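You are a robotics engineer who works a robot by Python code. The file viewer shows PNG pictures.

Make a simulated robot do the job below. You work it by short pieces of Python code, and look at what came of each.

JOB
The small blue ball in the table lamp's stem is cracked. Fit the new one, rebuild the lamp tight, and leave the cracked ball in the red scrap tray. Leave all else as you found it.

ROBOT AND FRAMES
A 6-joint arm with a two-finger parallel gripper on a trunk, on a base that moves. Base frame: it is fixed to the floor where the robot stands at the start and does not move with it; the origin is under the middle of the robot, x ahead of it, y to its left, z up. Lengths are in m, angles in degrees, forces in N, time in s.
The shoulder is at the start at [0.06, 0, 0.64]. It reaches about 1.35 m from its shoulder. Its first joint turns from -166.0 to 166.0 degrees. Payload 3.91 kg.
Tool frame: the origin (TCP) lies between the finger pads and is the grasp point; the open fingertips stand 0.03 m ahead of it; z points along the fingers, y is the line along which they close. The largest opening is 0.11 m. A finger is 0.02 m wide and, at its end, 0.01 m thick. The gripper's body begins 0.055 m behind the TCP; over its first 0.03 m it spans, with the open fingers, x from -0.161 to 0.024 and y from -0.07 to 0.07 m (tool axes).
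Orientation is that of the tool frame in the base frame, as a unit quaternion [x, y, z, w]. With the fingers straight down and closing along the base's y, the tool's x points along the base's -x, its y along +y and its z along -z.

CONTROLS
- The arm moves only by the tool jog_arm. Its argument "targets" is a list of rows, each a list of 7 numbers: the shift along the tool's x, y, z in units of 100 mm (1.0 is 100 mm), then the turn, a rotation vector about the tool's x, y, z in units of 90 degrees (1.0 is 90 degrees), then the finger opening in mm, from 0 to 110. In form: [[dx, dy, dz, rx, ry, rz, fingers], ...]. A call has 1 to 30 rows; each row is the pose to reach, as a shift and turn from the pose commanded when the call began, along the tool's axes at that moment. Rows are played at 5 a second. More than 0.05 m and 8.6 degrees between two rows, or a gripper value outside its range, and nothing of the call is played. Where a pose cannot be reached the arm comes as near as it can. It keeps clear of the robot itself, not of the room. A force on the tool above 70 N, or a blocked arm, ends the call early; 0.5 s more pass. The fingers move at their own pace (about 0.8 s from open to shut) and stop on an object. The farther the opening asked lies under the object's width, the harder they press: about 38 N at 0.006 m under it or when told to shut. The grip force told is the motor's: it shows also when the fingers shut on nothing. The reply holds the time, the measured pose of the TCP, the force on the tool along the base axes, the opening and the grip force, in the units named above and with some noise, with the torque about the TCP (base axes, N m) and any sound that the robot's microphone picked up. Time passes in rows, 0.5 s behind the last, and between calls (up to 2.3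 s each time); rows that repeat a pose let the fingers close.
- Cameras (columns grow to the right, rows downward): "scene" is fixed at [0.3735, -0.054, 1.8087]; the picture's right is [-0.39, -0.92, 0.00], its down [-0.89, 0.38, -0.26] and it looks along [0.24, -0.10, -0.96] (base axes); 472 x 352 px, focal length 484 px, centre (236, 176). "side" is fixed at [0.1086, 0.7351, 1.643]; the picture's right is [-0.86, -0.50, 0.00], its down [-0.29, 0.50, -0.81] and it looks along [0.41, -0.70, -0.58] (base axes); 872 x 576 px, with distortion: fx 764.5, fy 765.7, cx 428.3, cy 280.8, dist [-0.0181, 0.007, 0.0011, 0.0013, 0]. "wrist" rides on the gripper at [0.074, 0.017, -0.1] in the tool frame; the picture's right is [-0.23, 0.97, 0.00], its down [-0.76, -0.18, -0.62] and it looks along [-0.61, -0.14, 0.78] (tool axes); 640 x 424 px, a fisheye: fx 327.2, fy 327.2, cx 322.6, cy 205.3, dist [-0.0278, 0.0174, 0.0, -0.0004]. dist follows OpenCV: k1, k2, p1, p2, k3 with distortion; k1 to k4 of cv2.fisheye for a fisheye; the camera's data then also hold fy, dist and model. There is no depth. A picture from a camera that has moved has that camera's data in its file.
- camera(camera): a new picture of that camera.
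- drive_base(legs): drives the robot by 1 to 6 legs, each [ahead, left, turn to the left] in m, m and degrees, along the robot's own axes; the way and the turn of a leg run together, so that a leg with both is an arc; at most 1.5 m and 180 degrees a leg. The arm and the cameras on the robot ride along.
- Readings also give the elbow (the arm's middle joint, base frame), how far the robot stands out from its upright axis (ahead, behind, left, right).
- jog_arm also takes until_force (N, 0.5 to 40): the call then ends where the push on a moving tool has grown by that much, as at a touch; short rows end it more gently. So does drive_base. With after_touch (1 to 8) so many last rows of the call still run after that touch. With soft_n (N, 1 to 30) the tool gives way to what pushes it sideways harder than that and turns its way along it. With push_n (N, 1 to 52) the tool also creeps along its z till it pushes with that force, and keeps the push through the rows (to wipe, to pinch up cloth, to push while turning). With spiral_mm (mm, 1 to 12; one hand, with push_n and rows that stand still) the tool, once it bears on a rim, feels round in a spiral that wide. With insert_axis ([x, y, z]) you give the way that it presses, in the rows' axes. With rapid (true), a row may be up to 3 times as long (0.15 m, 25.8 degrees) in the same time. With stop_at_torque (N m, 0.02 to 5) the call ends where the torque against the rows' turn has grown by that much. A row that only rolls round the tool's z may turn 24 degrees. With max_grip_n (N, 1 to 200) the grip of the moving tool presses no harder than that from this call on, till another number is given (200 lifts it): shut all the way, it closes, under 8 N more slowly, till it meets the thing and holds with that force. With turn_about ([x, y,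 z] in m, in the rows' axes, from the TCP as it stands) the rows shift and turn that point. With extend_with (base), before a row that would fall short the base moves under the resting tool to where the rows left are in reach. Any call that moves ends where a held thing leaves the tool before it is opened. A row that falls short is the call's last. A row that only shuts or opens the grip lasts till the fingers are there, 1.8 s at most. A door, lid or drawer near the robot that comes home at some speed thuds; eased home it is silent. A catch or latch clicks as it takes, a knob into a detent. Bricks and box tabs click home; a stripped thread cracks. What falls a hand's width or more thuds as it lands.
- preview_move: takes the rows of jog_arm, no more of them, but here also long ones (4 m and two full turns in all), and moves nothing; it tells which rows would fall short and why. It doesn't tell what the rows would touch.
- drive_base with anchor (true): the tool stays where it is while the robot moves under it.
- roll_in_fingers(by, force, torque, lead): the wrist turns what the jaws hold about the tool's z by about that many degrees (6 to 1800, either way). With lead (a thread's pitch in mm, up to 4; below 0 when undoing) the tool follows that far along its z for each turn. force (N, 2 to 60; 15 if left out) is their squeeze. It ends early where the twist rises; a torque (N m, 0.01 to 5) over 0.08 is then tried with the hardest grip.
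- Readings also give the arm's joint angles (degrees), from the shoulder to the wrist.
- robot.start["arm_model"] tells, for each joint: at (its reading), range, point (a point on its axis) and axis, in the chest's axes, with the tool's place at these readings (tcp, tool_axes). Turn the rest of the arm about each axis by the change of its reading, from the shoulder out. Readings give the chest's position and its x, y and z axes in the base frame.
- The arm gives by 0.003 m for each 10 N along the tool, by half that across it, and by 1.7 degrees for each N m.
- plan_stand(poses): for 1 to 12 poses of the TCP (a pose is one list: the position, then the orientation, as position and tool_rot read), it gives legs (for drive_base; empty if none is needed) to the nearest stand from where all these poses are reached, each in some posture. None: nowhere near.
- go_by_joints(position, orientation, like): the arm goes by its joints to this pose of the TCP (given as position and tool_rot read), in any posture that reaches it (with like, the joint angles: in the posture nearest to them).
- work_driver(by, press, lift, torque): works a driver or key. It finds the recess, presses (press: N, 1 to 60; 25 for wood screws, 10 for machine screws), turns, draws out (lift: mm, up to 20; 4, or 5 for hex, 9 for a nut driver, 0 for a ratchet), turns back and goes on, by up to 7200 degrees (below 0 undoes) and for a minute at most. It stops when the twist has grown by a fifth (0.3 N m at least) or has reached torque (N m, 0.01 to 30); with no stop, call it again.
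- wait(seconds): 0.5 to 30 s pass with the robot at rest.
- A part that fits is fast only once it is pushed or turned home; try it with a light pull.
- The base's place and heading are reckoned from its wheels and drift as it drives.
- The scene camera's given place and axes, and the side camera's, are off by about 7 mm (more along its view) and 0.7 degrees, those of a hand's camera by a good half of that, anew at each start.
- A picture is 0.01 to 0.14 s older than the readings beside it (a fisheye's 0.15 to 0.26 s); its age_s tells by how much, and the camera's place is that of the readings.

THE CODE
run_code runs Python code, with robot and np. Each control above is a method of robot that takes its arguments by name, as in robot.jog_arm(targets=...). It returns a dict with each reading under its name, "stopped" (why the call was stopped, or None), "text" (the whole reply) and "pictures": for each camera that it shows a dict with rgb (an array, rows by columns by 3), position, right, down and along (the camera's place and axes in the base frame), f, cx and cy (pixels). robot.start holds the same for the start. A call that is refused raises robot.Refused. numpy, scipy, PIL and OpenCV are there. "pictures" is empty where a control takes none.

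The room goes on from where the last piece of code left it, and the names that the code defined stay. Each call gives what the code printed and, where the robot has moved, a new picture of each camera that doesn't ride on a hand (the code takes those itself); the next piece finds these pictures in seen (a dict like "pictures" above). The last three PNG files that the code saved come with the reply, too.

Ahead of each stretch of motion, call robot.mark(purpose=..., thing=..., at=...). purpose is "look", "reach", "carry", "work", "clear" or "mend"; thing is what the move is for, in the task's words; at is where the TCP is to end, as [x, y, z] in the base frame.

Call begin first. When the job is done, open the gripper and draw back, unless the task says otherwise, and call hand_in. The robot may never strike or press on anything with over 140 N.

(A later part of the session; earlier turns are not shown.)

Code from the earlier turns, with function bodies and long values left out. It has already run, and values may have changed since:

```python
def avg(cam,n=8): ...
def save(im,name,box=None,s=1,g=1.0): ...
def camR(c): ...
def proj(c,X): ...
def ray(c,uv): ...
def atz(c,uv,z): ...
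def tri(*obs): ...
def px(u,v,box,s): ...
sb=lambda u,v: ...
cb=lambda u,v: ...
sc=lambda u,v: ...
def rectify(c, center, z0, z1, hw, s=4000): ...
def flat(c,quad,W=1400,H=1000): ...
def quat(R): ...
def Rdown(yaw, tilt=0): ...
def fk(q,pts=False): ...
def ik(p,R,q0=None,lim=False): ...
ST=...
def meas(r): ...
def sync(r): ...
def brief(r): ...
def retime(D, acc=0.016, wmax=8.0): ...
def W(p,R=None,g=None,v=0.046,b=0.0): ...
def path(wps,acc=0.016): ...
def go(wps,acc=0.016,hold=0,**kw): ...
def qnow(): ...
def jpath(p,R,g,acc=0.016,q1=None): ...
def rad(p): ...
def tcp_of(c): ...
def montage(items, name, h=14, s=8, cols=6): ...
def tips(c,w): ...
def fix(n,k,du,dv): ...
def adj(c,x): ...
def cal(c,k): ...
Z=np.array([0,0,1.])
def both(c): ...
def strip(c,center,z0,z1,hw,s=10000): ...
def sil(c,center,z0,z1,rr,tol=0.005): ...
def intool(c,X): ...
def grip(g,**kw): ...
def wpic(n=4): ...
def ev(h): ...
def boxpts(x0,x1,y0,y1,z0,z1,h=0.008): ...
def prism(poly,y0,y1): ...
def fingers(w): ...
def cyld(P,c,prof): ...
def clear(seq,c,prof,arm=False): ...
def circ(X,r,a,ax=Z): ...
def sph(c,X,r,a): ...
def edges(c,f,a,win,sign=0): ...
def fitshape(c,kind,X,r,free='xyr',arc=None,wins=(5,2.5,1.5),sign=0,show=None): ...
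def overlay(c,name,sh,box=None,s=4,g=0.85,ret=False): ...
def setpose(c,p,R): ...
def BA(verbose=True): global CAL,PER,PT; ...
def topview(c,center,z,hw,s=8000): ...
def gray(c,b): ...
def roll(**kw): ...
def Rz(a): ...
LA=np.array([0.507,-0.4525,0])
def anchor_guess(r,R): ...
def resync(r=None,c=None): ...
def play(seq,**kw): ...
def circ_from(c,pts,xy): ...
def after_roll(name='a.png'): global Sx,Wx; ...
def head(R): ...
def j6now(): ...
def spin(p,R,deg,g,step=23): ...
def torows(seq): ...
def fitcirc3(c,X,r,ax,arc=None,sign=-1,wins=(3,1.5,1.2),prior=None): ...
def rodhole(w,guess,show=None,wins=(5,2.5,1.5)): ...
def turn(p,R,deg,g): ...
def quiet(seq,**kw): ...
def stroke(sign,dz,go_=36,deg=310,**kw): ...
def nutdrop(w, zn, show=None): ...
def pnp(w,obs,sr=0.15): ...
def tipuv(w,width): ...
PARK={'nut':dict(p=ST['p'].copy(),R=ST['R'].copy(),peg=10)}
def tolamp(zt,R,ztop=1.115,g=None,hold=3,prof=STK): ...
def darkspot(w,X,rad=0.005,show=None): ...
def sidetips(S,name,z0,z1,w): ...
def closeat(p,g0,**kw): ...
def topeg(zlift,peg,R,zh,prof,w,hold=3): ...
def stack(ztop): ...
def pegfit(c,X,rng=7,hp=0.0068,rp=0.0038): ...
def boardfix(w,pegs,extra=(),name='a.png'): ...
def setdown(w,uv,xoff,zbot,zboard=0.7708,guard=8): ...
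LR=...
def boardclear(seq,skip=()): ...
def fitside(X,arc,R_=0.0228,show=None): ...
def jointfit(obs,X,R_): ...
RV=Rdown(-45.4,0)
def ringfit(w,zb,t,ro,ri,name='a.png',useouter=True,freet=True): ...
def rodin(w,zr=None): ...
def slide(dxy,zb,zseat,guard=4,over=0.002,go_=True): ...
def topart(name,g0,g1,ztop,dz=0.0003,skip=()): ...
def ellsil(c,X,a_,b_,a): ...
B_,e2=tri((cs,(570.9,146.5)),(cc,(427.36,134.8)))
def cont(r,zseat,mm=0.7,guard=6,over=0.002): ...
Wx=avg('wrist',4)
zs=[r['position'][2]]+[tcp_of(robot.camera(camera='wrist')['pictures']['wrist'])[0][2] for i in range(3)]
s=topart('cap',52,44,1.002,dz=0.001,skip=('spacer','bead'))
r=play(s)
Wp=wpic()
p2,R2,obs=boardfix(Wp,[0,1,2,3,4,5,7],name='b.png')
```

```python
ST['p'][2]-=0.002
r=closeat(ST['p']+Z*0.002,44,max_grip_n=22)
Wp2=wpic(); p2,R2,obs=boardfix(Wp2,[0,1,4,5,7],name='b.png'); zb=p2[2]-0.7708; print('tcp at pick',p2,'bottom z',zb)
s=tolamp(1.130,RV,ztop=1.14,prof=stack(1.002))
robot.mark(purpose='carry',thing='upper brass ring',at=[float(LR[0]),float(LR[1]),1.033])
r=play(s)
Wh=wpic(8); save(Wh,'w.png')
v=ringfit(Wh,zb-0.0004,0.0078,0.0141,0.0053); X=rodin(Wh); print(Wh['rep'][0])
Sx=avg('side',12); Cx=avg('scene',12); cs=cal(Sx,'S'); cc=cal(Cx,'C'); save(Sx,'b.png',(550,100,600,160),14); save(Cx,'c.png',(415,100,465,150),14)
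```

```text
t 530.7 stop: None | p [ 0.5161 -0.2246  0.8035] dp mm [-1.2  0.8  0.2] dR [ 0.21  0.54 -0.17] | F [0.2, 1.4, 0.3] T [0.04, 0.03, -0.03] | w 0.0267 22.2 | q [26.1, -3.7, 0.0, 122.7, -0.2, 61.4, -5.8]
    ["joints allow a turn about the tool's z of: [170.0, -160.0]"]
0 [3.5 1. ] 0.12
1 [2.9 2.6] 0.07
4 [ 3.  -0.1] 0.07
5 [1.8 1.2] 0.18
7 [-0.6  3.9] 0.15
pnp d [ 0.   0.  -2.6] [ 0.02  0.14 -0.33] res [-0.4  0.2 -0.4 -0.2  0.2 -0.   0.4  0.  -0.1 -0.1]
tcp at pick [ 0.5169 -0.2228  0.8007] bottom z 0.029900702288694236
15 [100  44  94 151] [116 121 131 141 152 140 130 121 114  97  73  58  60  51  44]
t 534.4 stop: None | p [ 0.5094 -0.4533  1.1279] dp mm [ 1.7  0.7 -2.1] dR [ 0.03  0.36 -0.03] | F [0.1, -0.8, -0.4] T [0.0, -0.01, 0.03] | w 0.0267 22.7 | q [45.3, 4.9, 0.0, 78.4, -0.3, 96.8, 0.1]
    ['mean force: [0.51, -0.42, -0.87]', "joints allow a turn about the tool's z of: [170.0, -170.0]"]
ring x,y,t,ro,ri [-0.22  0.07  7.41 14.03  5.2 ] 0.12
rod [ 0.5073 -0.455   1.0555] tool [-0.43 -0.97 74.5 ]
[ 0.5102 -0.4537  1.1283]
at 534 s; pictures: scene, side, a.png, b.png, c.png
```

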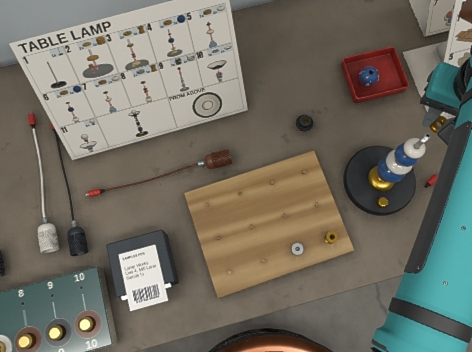

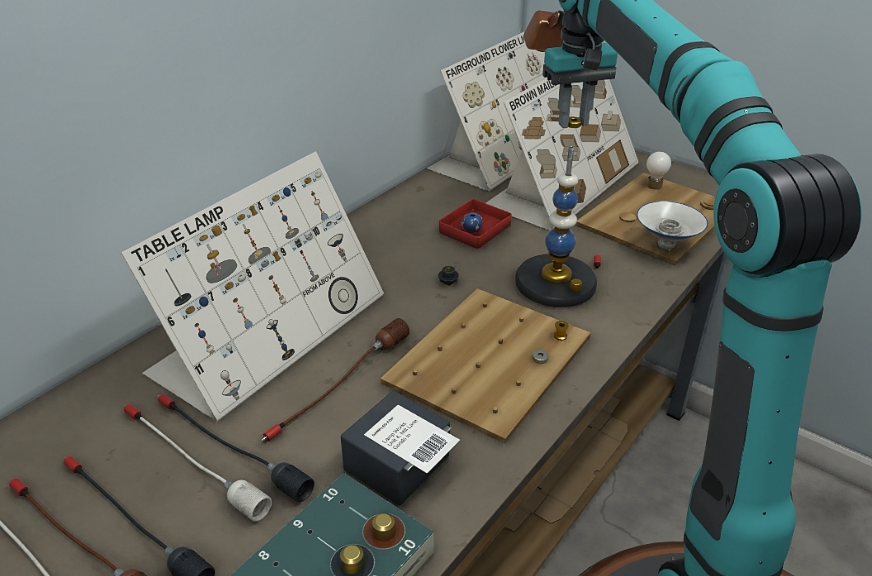

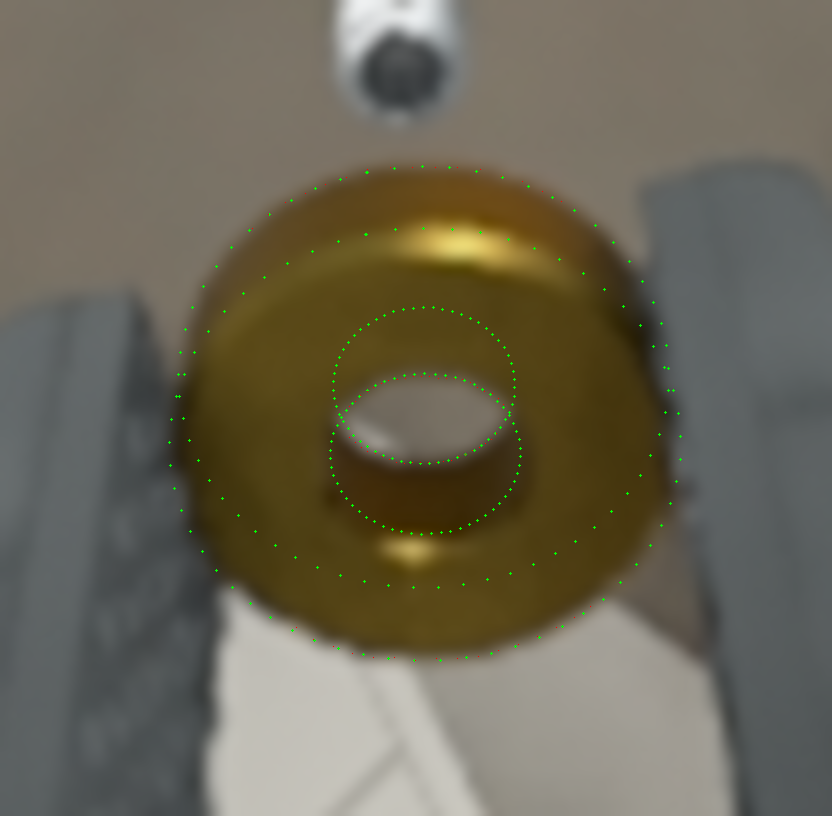

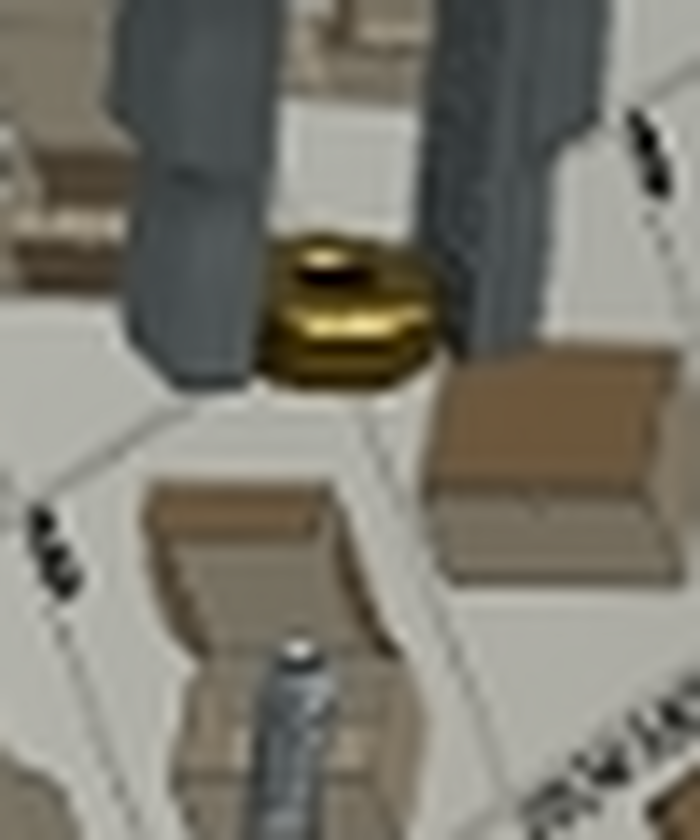

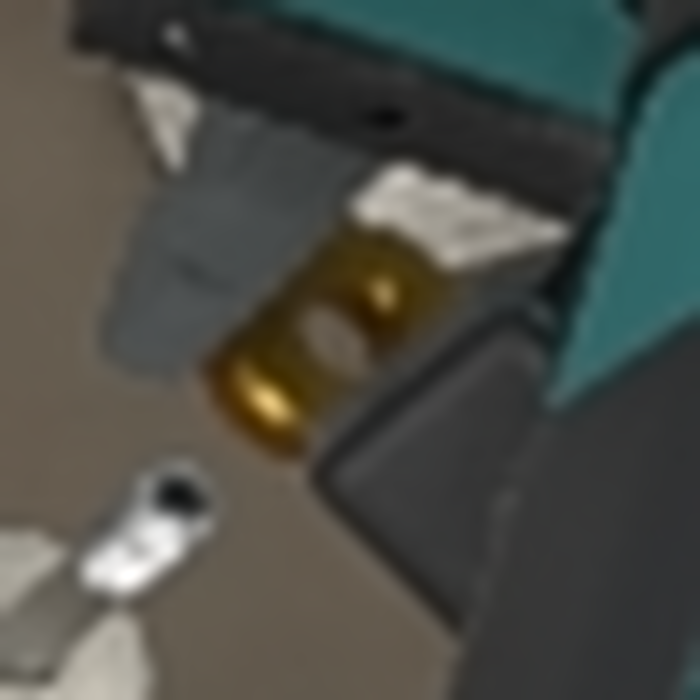

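```python
A_,e1=tri((cs,(574.3,121.8)),(cc,(438.29,123.86)))
print(A_,e1,B_,'rod-ring in tool',np.round(RV.T@(B_-A_)*1000,2))
gap=A_[2]-B_[2]; zt=0.0258+gap; X=rodin(Wh,ST['p'][2]-zt)
```

```text
[ 0.507  -0.4531  1.1025] [0.0011 0.0011] [ 0.5067 -0.4524  1.0563] rod-ring in tool [ 0.67  0.35 46.2 ]
rod [ 0.5067 -0.4541  1.058 ] tool [ 0.65 -0.73 72.  ]
at 534 s; pictures: none, as the robot has not moved
```

```python
ST['p'][2]=1.1283; ZR=1.0563
r=slide((0.8,-0.75),0.030,1.031,guard=5)
Wx=wpic(); save(Wx,'w.png')
```

```text
t 540.0 stop: stopped in row 12: the force on the tool changed by as much as was asked; the commanded pose now lies on the row's line, as far along as the tool got | p [ 0.5089 -0.4524  1.0341] dp mm [2.3 1.6 5.1] dR [ 0.03  0.36 -0.03] | F [-0.6, -1.1, 2.4] T [0.03, 0.03, 0.01] | w 0.0267 21.8 | q [45.3, 3.7, 0.0, 89.9, -0.3, 86.6, 0.1]
    ["joints allow a turn about the tool's z of: [170.0, -170.0]", "stopped in row 12: the force on the tool changed by as much as was asked; the commanded pose now lies on the row's line, as far along as the tool got"]
now [ 0.5066 -0.454   1.0341]
at 540 s; pictures: scene, side, w.png
```

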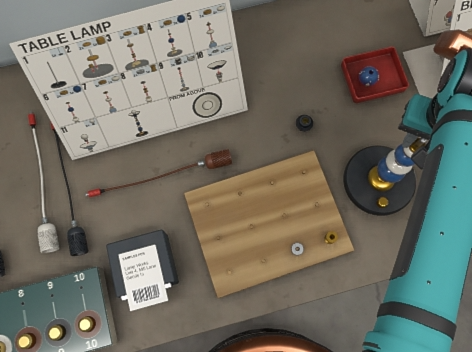

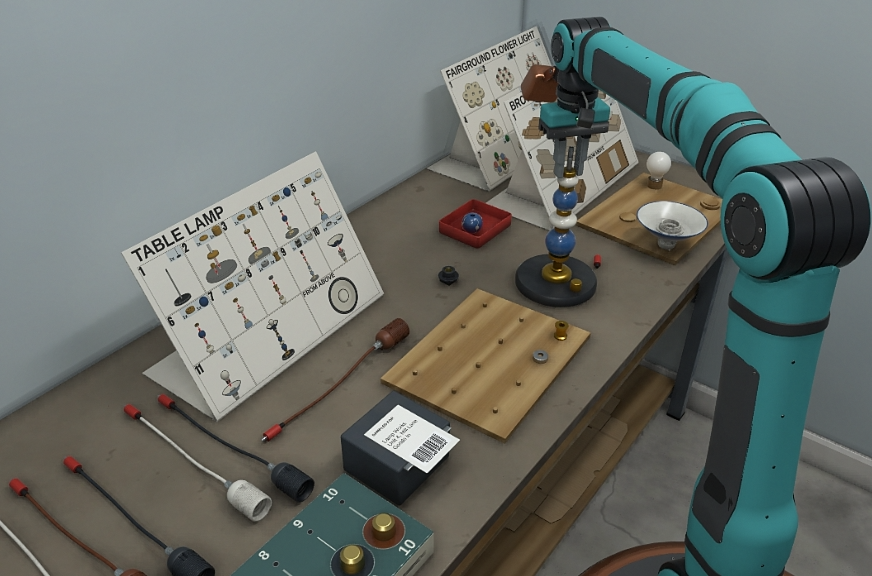

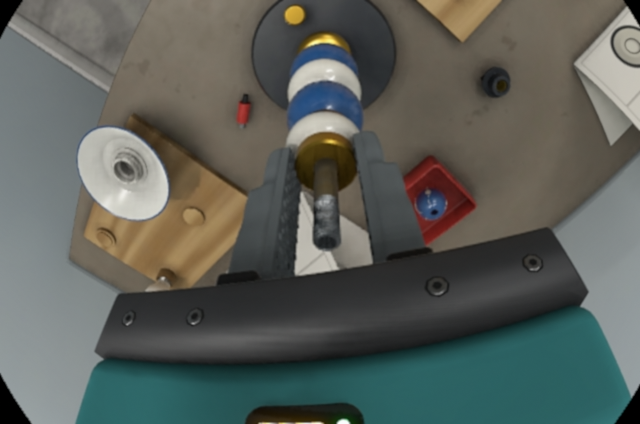

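```python
robot.mark(purpose='clear',thing='upper brass ring',at=[float(x) for x in ST['p']-ev(-45.4)*0.07+Z*0.02])
r=grip(46); zs=[r['position'][2]]+[tcp_of(robot.camera(camera='wrist')['pictures']['wrist'])[0][2]]; print(zs)
ST['p'][2]=np.mean(zs+[ST['p'][2]])
s=topart('bobbin',46,44,1.011,dz=0.0015,skip=('spacer','bead','cap'))
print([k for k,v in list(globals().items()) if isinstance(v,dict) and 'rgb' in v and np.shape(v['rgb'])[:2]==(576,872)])
```

```text
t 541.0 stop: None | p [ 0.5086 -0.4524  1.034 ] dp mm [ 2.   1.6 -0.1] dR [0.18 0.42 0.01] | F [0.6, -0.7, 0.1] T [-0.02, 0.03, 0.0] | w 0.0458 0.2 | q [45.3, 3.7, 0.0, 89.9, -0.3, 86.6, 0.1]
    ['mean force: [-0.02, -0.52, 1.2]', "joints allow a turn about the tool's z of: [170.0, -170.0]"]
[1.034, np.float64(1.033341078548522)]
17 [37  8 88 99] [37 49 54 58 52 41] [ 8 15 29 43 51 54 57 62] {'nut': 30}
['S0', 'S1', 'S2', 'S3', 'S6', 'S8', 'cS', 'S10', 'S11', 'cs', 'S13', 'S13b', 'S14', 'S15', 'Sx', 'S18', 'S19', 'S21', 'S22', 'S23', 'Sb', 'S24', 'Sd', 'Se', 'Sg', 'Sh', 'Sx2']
at 541 s; pictures: scene, side
```

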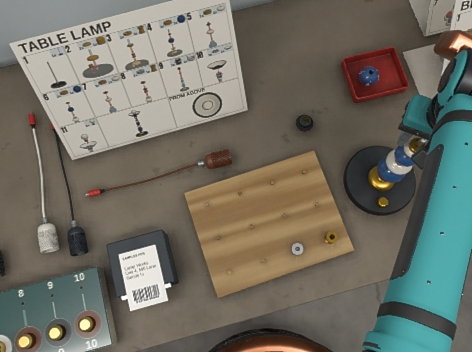

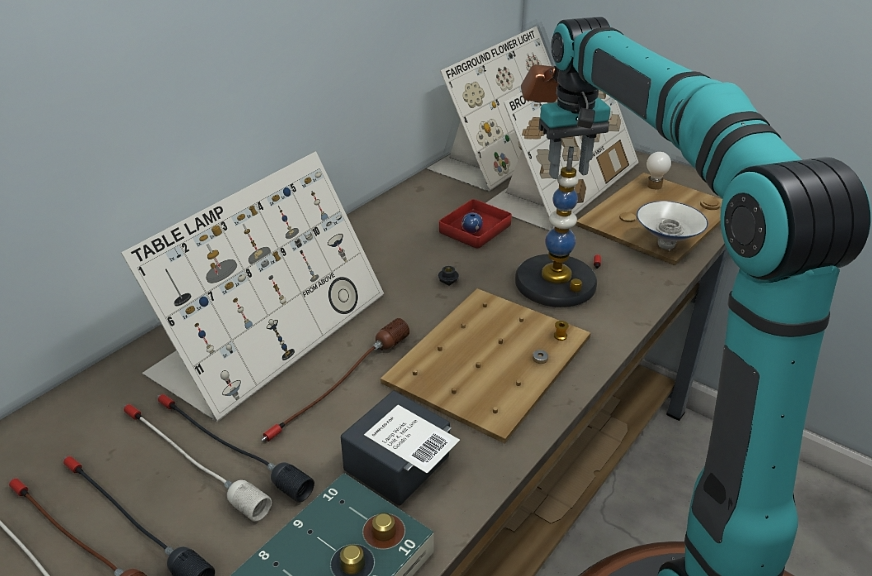

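```python
robot.mark(purpose='reach',thing='brass neck',at=[float(x) for x in PARK['bobbin']['p']])
Sn=avg('side',12)
r=play(s)
Wp=wpic(); save(Wp,'w.png')
p2,R2,obs=boardfix(Wp,[2,3,5,6,7,9],name='b.png'); print('tcp at pick',p2,'bottom z',p2[2]-0.7708,ST['p'])
A=np.hstack([globals()[k]['rgb'][135:260,545:592] for k in['S18','Sb','Sd','Se']]+[Sn['rgb'][135:260,545:592]]); save(A,'a.png',None,6)
```

```text
t 545.0 stop: None | p [ 0.4317 -0.2911  0.8051] dp mm [-1.1  2.2  0.3] dR [-0.31  0.41 -0.42] | F [0.6, 0.3, -0.1] T [-0.02, 0.0, 0.02] | w 0.0441 0.1 | q [38.1, -7.4, 0.0, 126.1, -0.4, 61.5, -57.5]
    ['mean force: [-0.11, -0.16, -0.33]', "joints allow a turn about the tool's z of: [230.0, -110.0]"]
2 [-3.5  2.9] 0.68
3 [-7.6 -8. ] 0.74
5 [-7.9 -0.4] 0.73
6 [-6.5  1.4] 0.67
7 [ 0.2 -7.2] 0.27
9 [ 1.  -0.4] 0.02
pnp d [ 2.2 -0.5  2.3] [-0.61 -0.26  0.59] res [ 0.2  1.3 -0.4 -1.3]
tcp at pick [ 0.4346 -0.2912  0.8071] bottom z 0.036324269124342834 [ 0.4328 -0.2933  0.8048]
at 545 s; pictures: scene, side, w.png, b.png, a.png
```

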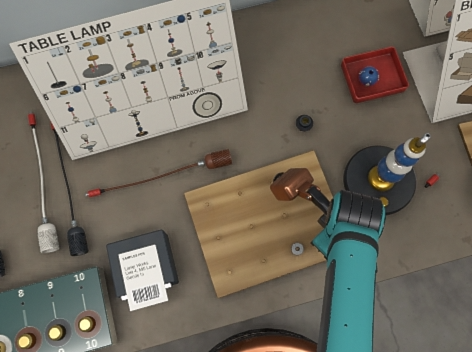

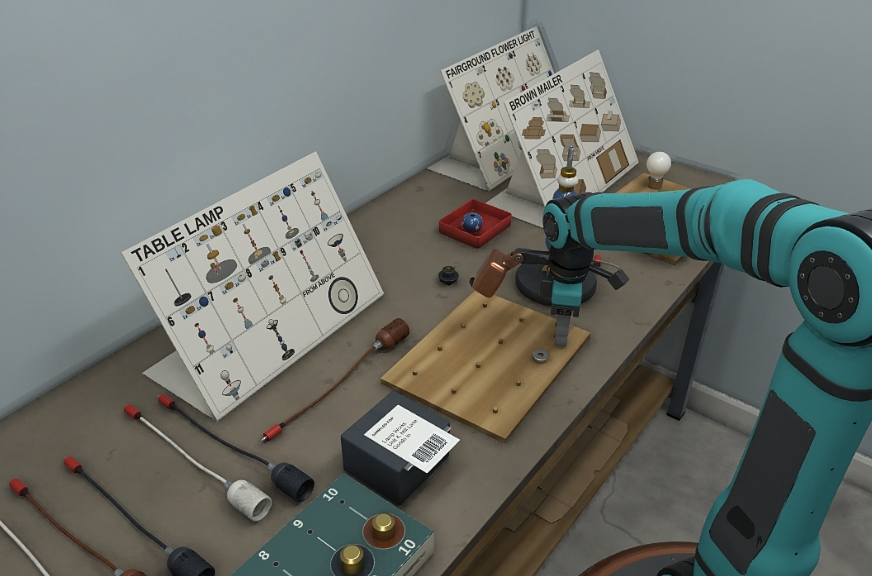

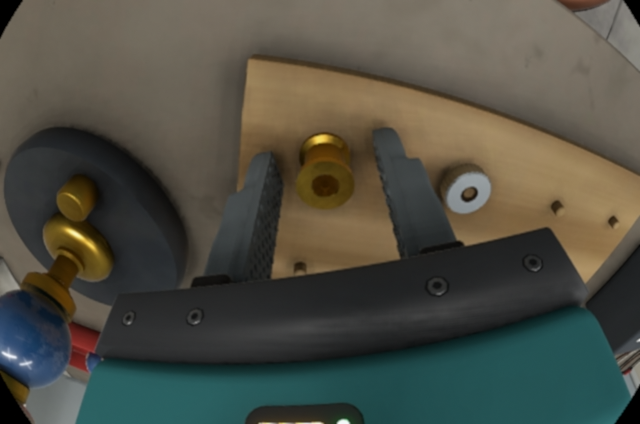

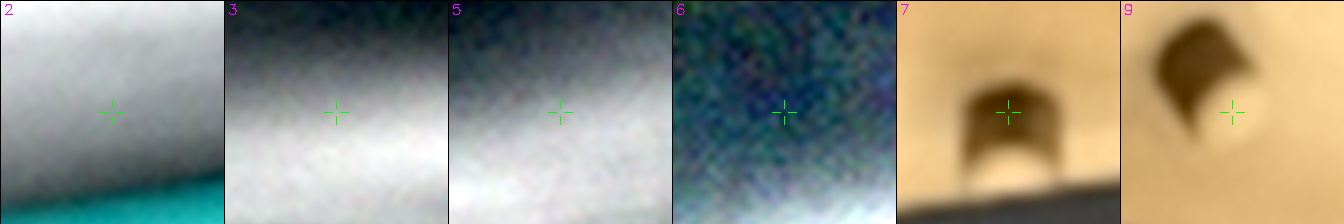

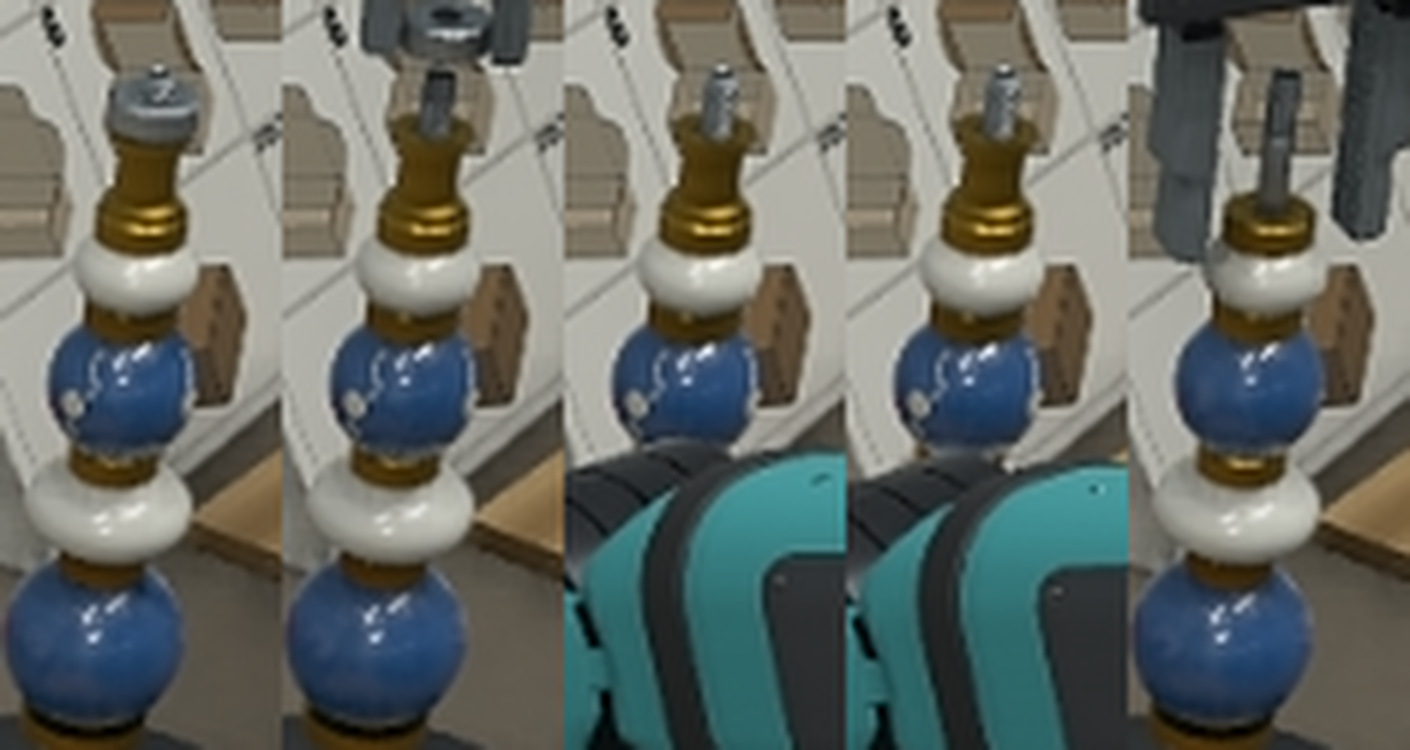

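```python
p2,R2,obs=boardfix(Wp,[8,9],name='b.png'); print('tcp at pick',p2,'bottom z',p2[2]-0.7708,ST['p'],Wp['rep'][0])
c=cal(Wp,'W'); p,R=tcp_of(Wp); sh=[]
vt,e=fitshape(c,'c',p+R@np.array([0,0,0.0335-0.028]),0.0113,'xyr',wins=(6,3,1.5),show=sh); print(np.round(intool(Wp,vt[:3])*1000,2),vt[3],e)
vb_,e=fitshape(c,'c',p+R@np.array([0,0,0.033]),0.0113,'xyr',arc=[(110,290)],wins=(5,3,1.5),show=sh); print(np.round(intool(Wp,vb_[:3])*1000,2),vb_[3],e)
overlay(c,'a.png',sh,s=8)
```

```text
8 [ 1.4 -0.9] 0.04
9 [ 1.  -0.4] 0.02
pnp d [ 1.1  0.7 -1.2] [ 0.03 -0.   -0.08] res [-0.1  0.3  0.1 -0.3]
tcp at pick [ 0.4335 -0.29    0.8036] bottom z 0.03282612206487601 [ 0.4328 -0.2933  0.8048] [ 0.432  -0.2915  0.8056]
[ 1.6  -0.12  5.5 ] 0.011596174469944612 0.14
[-1.38 -0.59 33.  ] 0.012174376004613269 0.31
at 545 s; pictures: b.png, a.png
```

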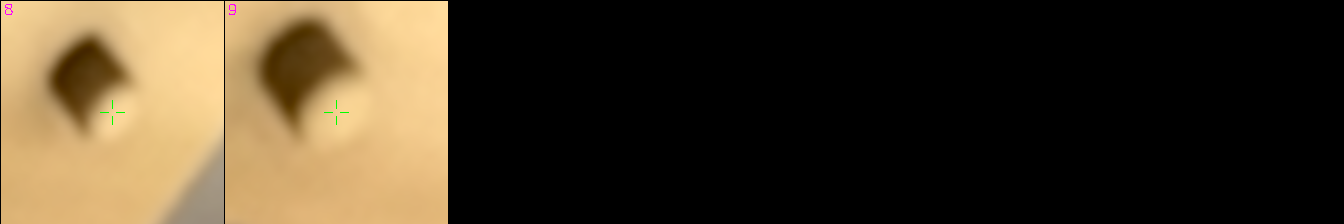

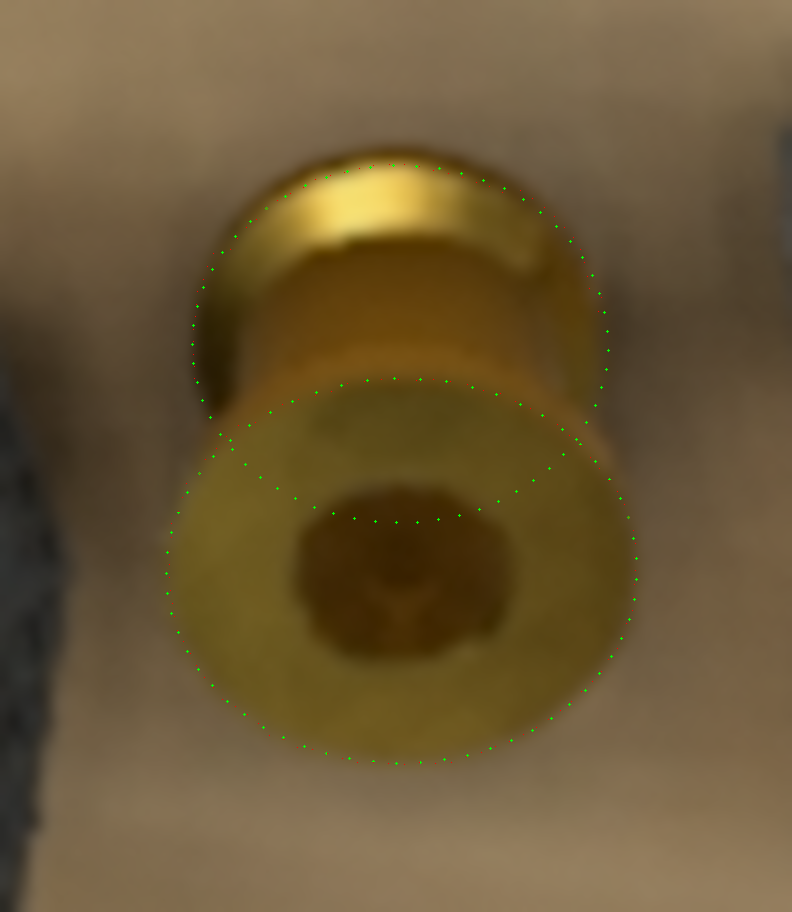

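```python
r=closeat(ST['p']-Z*0.0015,44,max_grip_n=22)
Wp2=wpic(); p2,R2,obs=boardfix(Wp2,[8,9],name='b.png'); zb=p2[2]-0.7708; print('tcp at pick',p2,'bottom z',zb)
s=tolamp(1.128,RV,ztop=1.138,prof=stack(1.011))
robot.mark(purpose='carry',thing='brass neck',at=[float(LR[0]),float(LR[1]),1.043])
r=play(s)
Wh=wpic(8); save(Wh,'w.png'); X=rodin(Wh); print(Wh['rep'][0]); save(Wh,'a.png',(270,90,380,220),7)
Sx=avg('side',12); Cx=avg('scene',12); cs=cal(Sx,'S'); cc=cal(Cx,'C'); save(Sx,'b.png',(550,100,600,160),14); save(Cx,'c.png',(415,100,465,150),14)
```

```text
t 546.7 stop: None | p [ 0.4307 -0.2915  0.8043] dp mm [-2.1  1.8  1. ] dR [-0.17  0.32 -0.08] | F [0.1, 0.8, 0.1] T [-0.03, -0.03, 0.0] | w 0.0229 22.5 | q [38.1, -7.4, 0.0, 126.2, -0.3, 61.3, -58.0]
    ["joints allow a turn about the tool's z of: [230.0, -110.0]"]
8 [0.8 1. ] 0.04
9 [0.8 1.4] 0.02
pnp d [-0.2 -0.  -1.2] [ 0.   -0.   -0.02] res [-0.   0.1  0.  -0.1]
tcp at pick [ 0.4322 -0.2907  0.8021] bottom z 0.03134390804081699
15 [ 63  42  94 100] [ 66  74  86 103 104  96  89  86  84  74  64  57  58  49  42]
t 550.4 stop: None | p [ 0.5076 -0.4518  1.1283] dp mm [-0.1  2.2  0.3] dR [-0.08  0.41 -0.14] | F [-0.4, -0.3, -0.9] T [0.0, -0.04, 0.0] | w 0.0229 22.3 | q [45.2, 4.7, 0.0, 78.7, -0.3, 96.6, 0.3]
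    ['mean force: [0.24, -0.4, -0.46]', "joints allow a turn about the tool's z of: [170.0, -170.0]"]
rod [ 0.5076 -0.455   1.0563] tool [-0.65 -0.83 71.7 ]
[ 0.5096 -0.4511  1.1292]
at 550 s; pictures: scene, side, a.png, b.png, c.png
```

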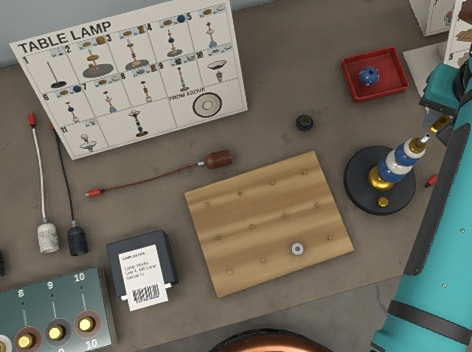

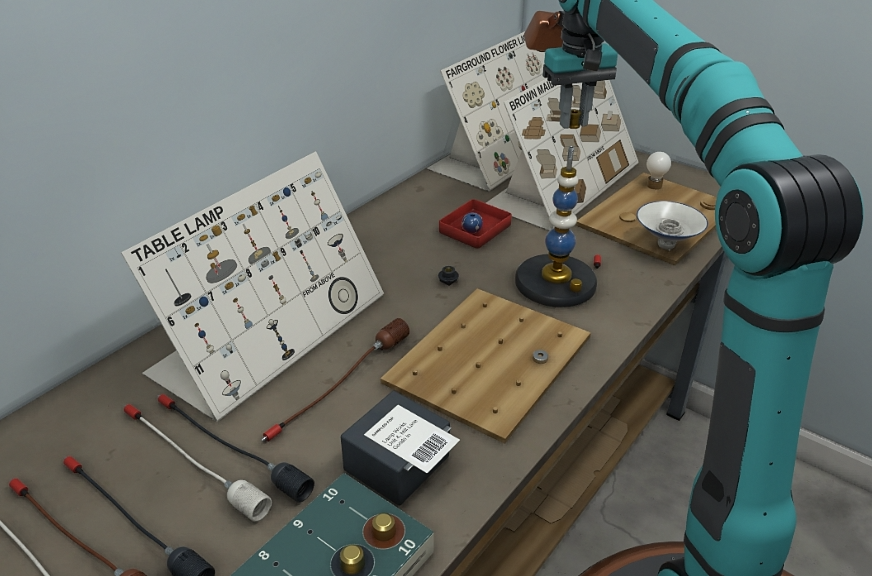

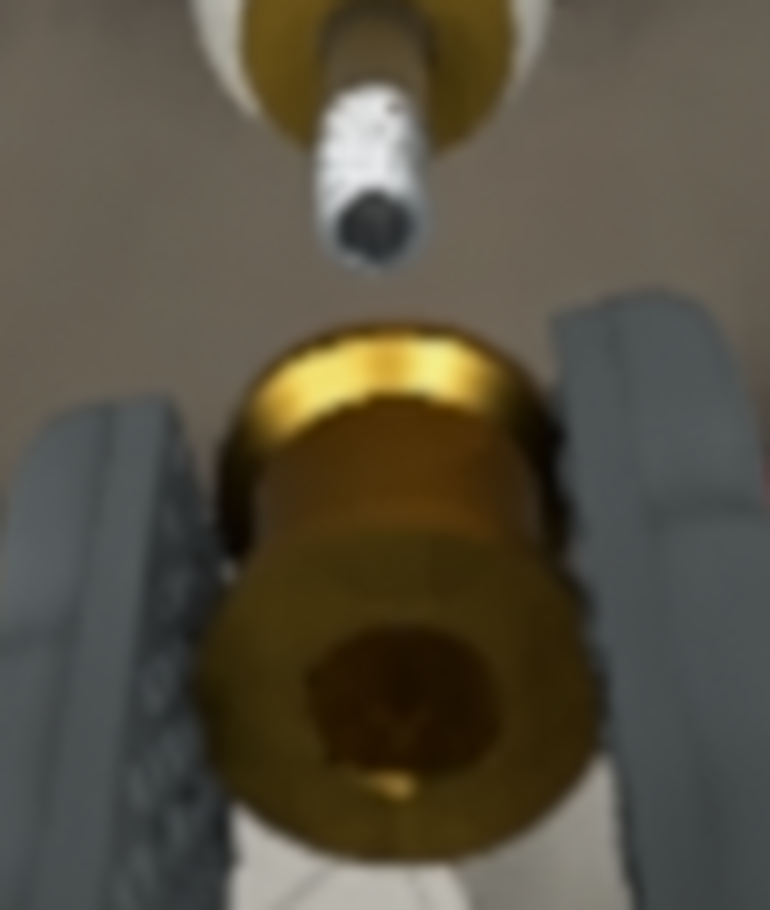

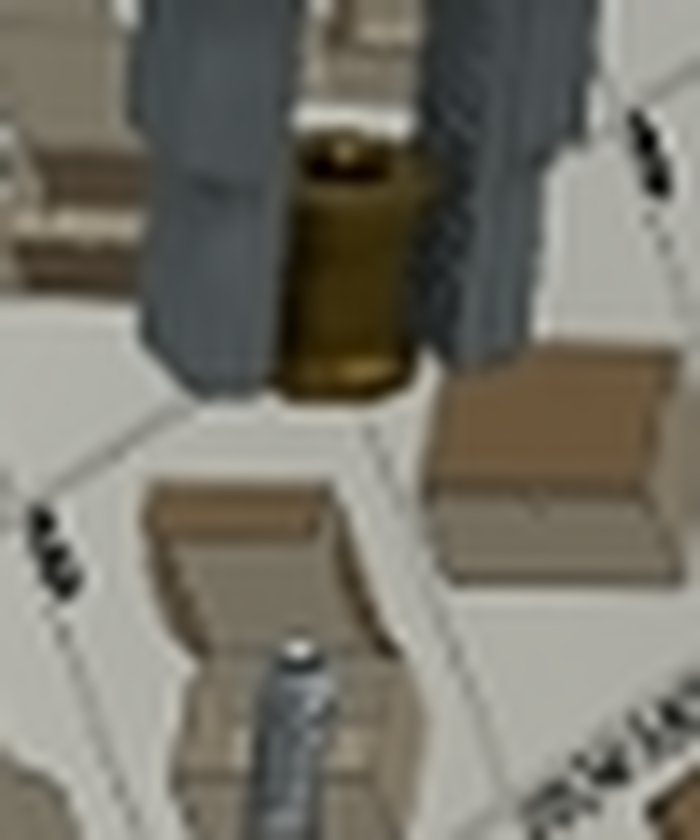

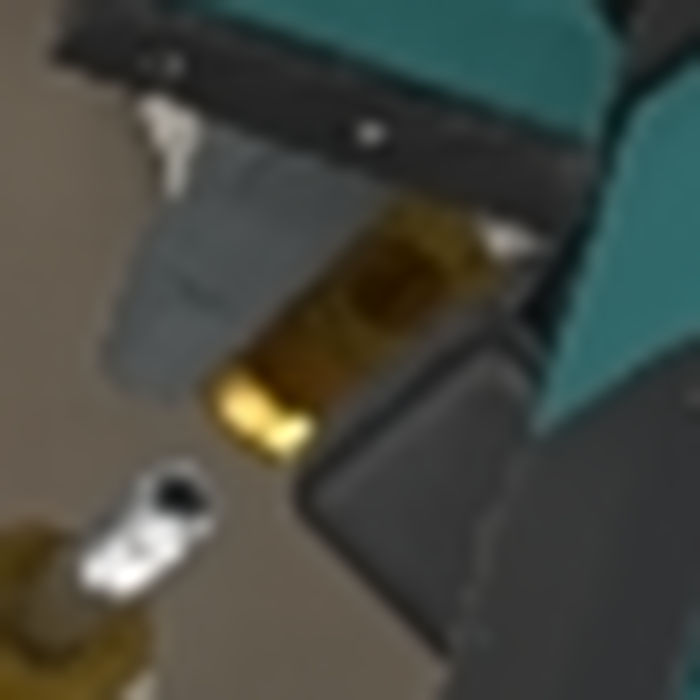

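```python
X0=np.array([0.507,-0.453,1.14]); a_,_=tri((cs,proj(cs,X0)+[0.1,0.7]),(cc,proj(cc,X0)+[-0.9,1.3])); print('shift vs last hover, tool',np.round(RV.T@(a_-X0)*1000,2),_)
c=cal(Wh,'W'); p,R=tcp_of(Wh); sh=[]
for h in(0.025,0.026,0.027,0.028):
    vt,e=fitshape(c,'c',p+R@np.array([0,0,0.0313-h]),0.0116,'xyr',arc=[(-110,20),(100,170)],wins=(6,3,1.5),show=sh); vi,e2=fitshape(c,'c',vt[:3],0.0054,'xyr',wins=(3,1.5),show=sh); print(h,np.round(intool(Wh,vt[:3])*1000,2),round(vt[3]*1000,2),e,np.round(intool(Wh,vi[:3])*1000,2),round(vi[3]*1000,2))
vb_,e=fitshape(c,'c',p+R@np.array([0.001,0,0.031]),0.012,'xy',arc=[(80,215)],wins=(2.5,1.5),show=sh,sign=1); print(np.round(intool(Wh,vb_[:3])*1000,2),vb_[3],e)
overlay(c,'a.png',sh[-3:],s=8)
A_,e1=tri((cs,(550+346/14-0.5,100+163/14-0.5)),(cc,(415+396/14-0.5,100+284/14-0.5))); print(A_,e1,'rod-top bore',np.round(RV.T@(B_-A_)*1000,2))
```

```text
shift vs last hover, tool [2.35 0.7  0.26] [0.0001 0.0001]
0.025 [-1.24  0.14  6.3 ] 11.98 0.11 [-0.99  0.25  6.3 ] 5.45
0.026 [-0.52  0.28  5.3 ] 11.87 0.1 [-0.28  0.39  5.3 ] 5.4
0.027 [0.2  0.42 4.3 ] 11.76 0.08 [0.43 0.53 4.3 ] 5.35
0.028 [0.91 0.57 3.3 ] 11.64 0.1 [1.13 0.68 3.3 ] 5.31
[-0.56  0.26 31.  ] 0.012 0.1
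[ 0.5074 -0.4512  1.1225] [0.0001 0.0001] rod-top bore [-0.42 -1.33 66.21]
at 550 s; pictures: a.png
```

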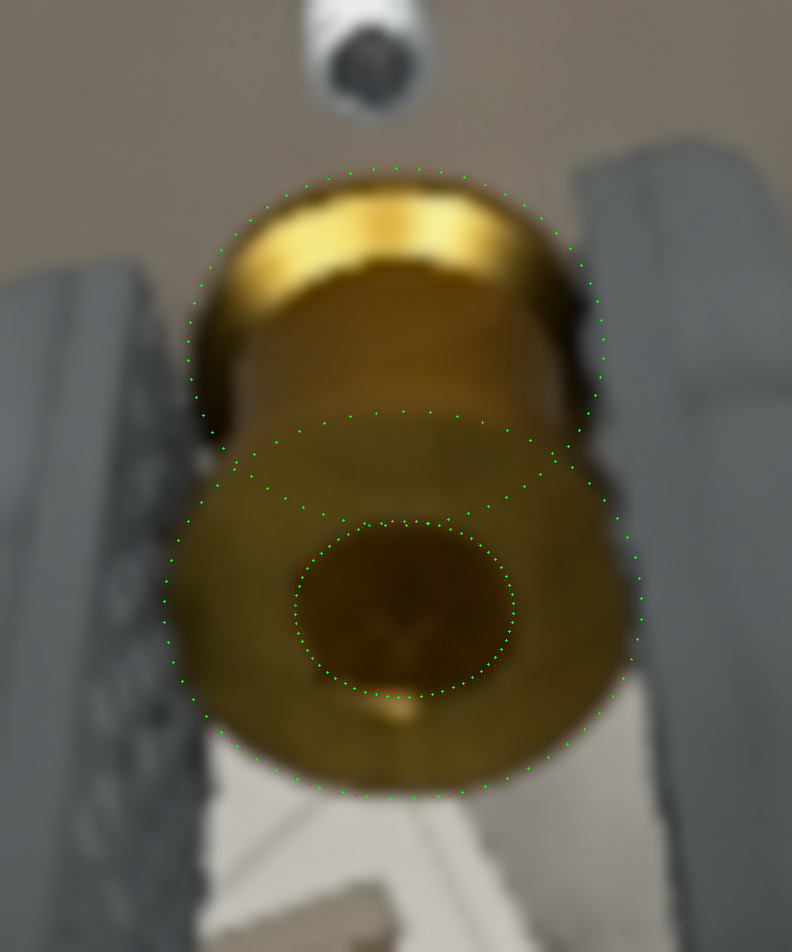

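```python
r=slide((-0.5,-1.2),0.0313,1.0425,guard=5)
Wx=wpic(); save(Wx,'w.png')
```

```text
t 553.5 stop: stopped in row 7: the force on the tool changed by as much as was asked; the commanded pose now lies on the row's line, as far along as the tool got | p [ 0.5084 -0.4546  1.0885] dp mm [ 1.2  0.6 48. ] dR [-0.08  0.41 -0.14] | F [-0.1, 1.0, 1.1] T [0.06, 0.02, -0.01] | w 0.0229 22.6 | q [45.4, 4.3, 0.0, 83.4, -0.2, 92.4, 0.1]
    ["joints allow a turn about the tool's z of: [170.0, -170.0]", "stopped in row 7: the force on the tool changed by as much as was asked; the commanded pose now lies on the row's line, as far along as the tool got"]
now [ 0.5072 -0.4552  1.0885]
at 553 s; pictures: scene, side, w.png
```

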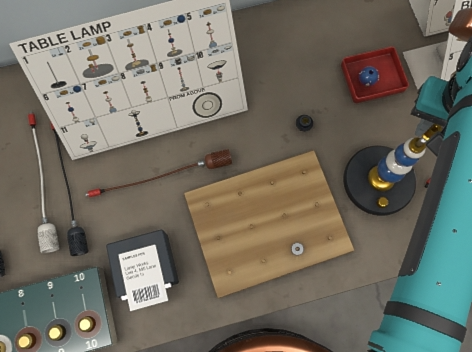

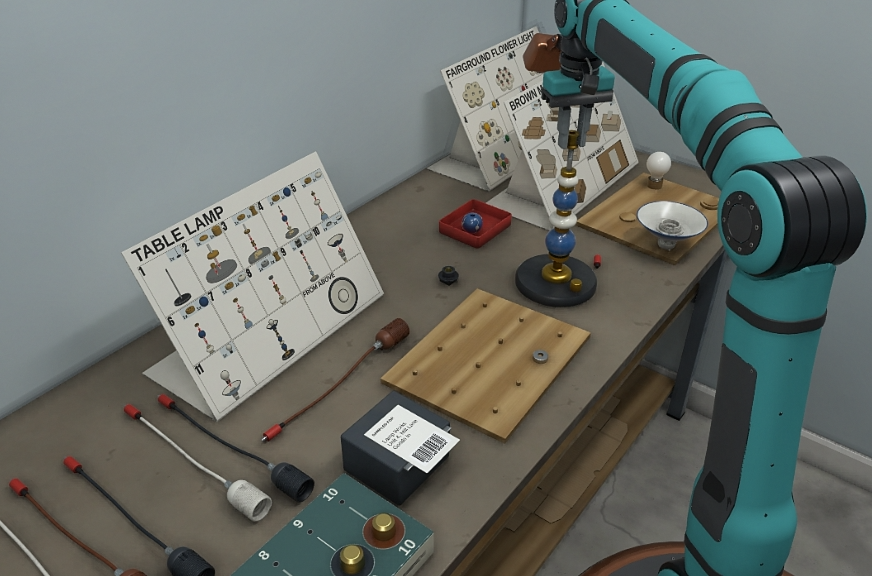

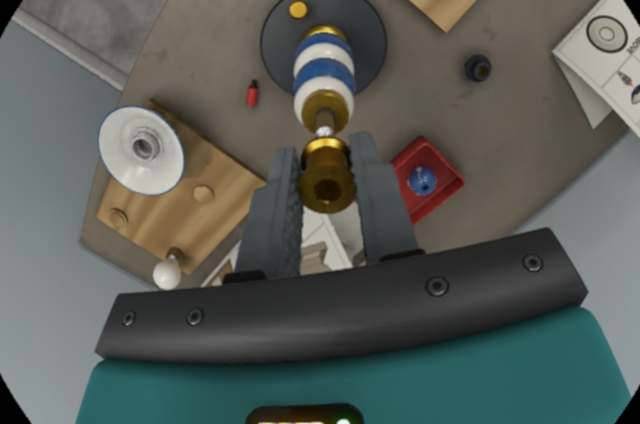

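```python
d=ST['R'].T@np.array([-0.0002,0.0006,0])/0.1
play([(ST['p']+np.array([-0.0002,0.0006,0]),ST['R'],0)])
r=robot.jog_arm(targets=[[0,0,0,0,0,0,0]]*2,push_n=5,spiral_mm=2)
print(r['text'])
Wx=avg('wrist',4); save(Wx,'w.png')
```

```text
t 553.7 stop: None | p [ 0.5084 -0.4546  1.0885] dp mm [ 1.4 -0.   0. ] dR [-0.08  0.41 -0.14] | F [1.0, -0.4, 0.5] T [-0.01, -0.01, 0.0] | w 0.0229 22.2 | q [45.4, 4.2, 0.0, 83.4, -0.2, 92.4, 0.1]
    ["joints allow a turn about the tool's z of: [170.0, -170.0]"]
t: 560.8
position: [0.5056, -0.4519, 1.0675]
tool_rot: [0.387, 0.922, -0.001, -0.007]
force: [-1.2, 3.0, 2.0]
mean force: [0.4, -0.42, 2.79]
wrist_torque: [0.08, 0.02, 0.01]
gripper_width: 0.0229
gripper_force: 22.0
joint angles: [45.4, 4.0, 0.0, 85.8, -0.4, 90.8, 0.1]
elbow: [0.1211, -0.0626, 1.2271]
joints allow a turn about the tool's z of: [170.0, -170.0]
the tool went since the first touch: [-0.002, 0.0012, -0.02]
robot x, y, heading: [-0.0021, 0.0008, -0.2]
stands out: [0.652, 0.305, 0.305, 0.586]
chest position: [0.0617, -0.0009, 0.6384]
chest axes: [[1.0, 0.0001, -0.0025], [-0.0001, 1.0, 0.0015], [0.0025, -0.0015, 1.0]]
stopped in row 2: it sank and bears again, or is held from two sides; the commanded pose is now the measured one
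at 561 s; pictures: scene, side, w.png
```

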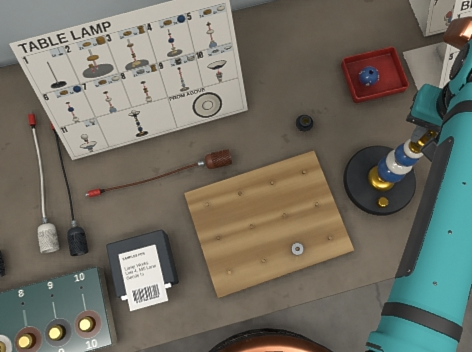

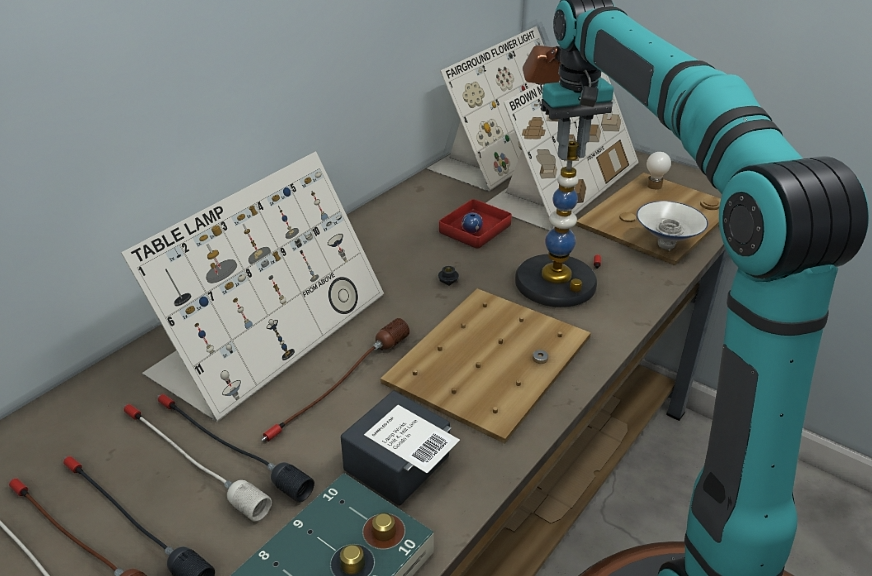

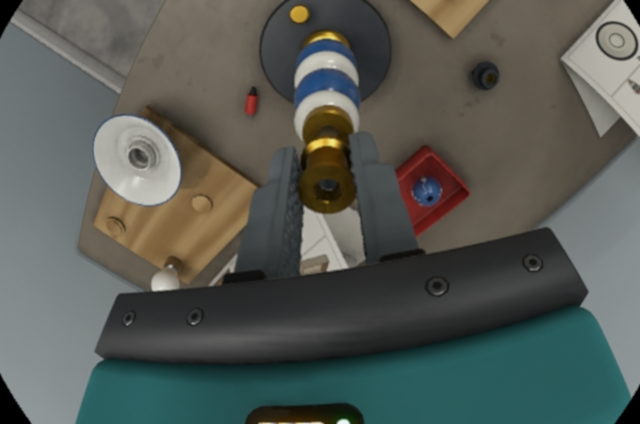

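```python
ST['last']=r; resync(r); Wx=wpic(8); Sx=avg('side',12); cs=cal(Sx,'S')
A=np.hstack([Wh['rgb'][120:220,285:370],Wx['rgb'][120:220,285:370]]); save(A,'a.png',None,7,0.7)
print(sil(cs,LA,1.013,1.03,0.0047,0.003)); save(Sx,'b.png',(550,130,595,200),13,0.8)
c=cal(Wx,'W'); p,R=tcp_of(Wx)
vt,e=fitshape(c,'c',p+R@np.array([0,0,0.0053]),0.0119,'xy',arc=[(-110,20),(100,170)],wins=(4,2,1.5)); print(np.round(intool(Wx,vt[:3])*1000,2))
vb_,e=fitshape(c,'c',p+R@np.array([0.0,0,0.031]),0.012,'xy',arc=[(80,215)],wins=(2.5,1.5),sign=1); print(np.round(intool(Wx,vb_[:3])*1000,2),vb_[3],e)
print(ST['R'],ST['R'].T@np.array([-1.2,3,2]))
```

```text
resync [ 0.5063 -0.4519  1.068 ] diff [-1.3 -0.  -1. ] lean [-0.75  0.21] head -45.5
(array([ 0.5066, -0.4526,  0.    ]), np.float64(0.009199999999999944))
[-0.47  0.22  5.29]
[ 0.    0.85 30.99] 0.012 0.26
[[-0.7012  0.7128 -0.013 ]
 [ 0.7129  0.7013  0.0036]
 [ 0.0117 -0.0067 -0.9999]] [ 3.0035  1.235  -1.9732]
at 561 s; pictures: a.png, b.png
```

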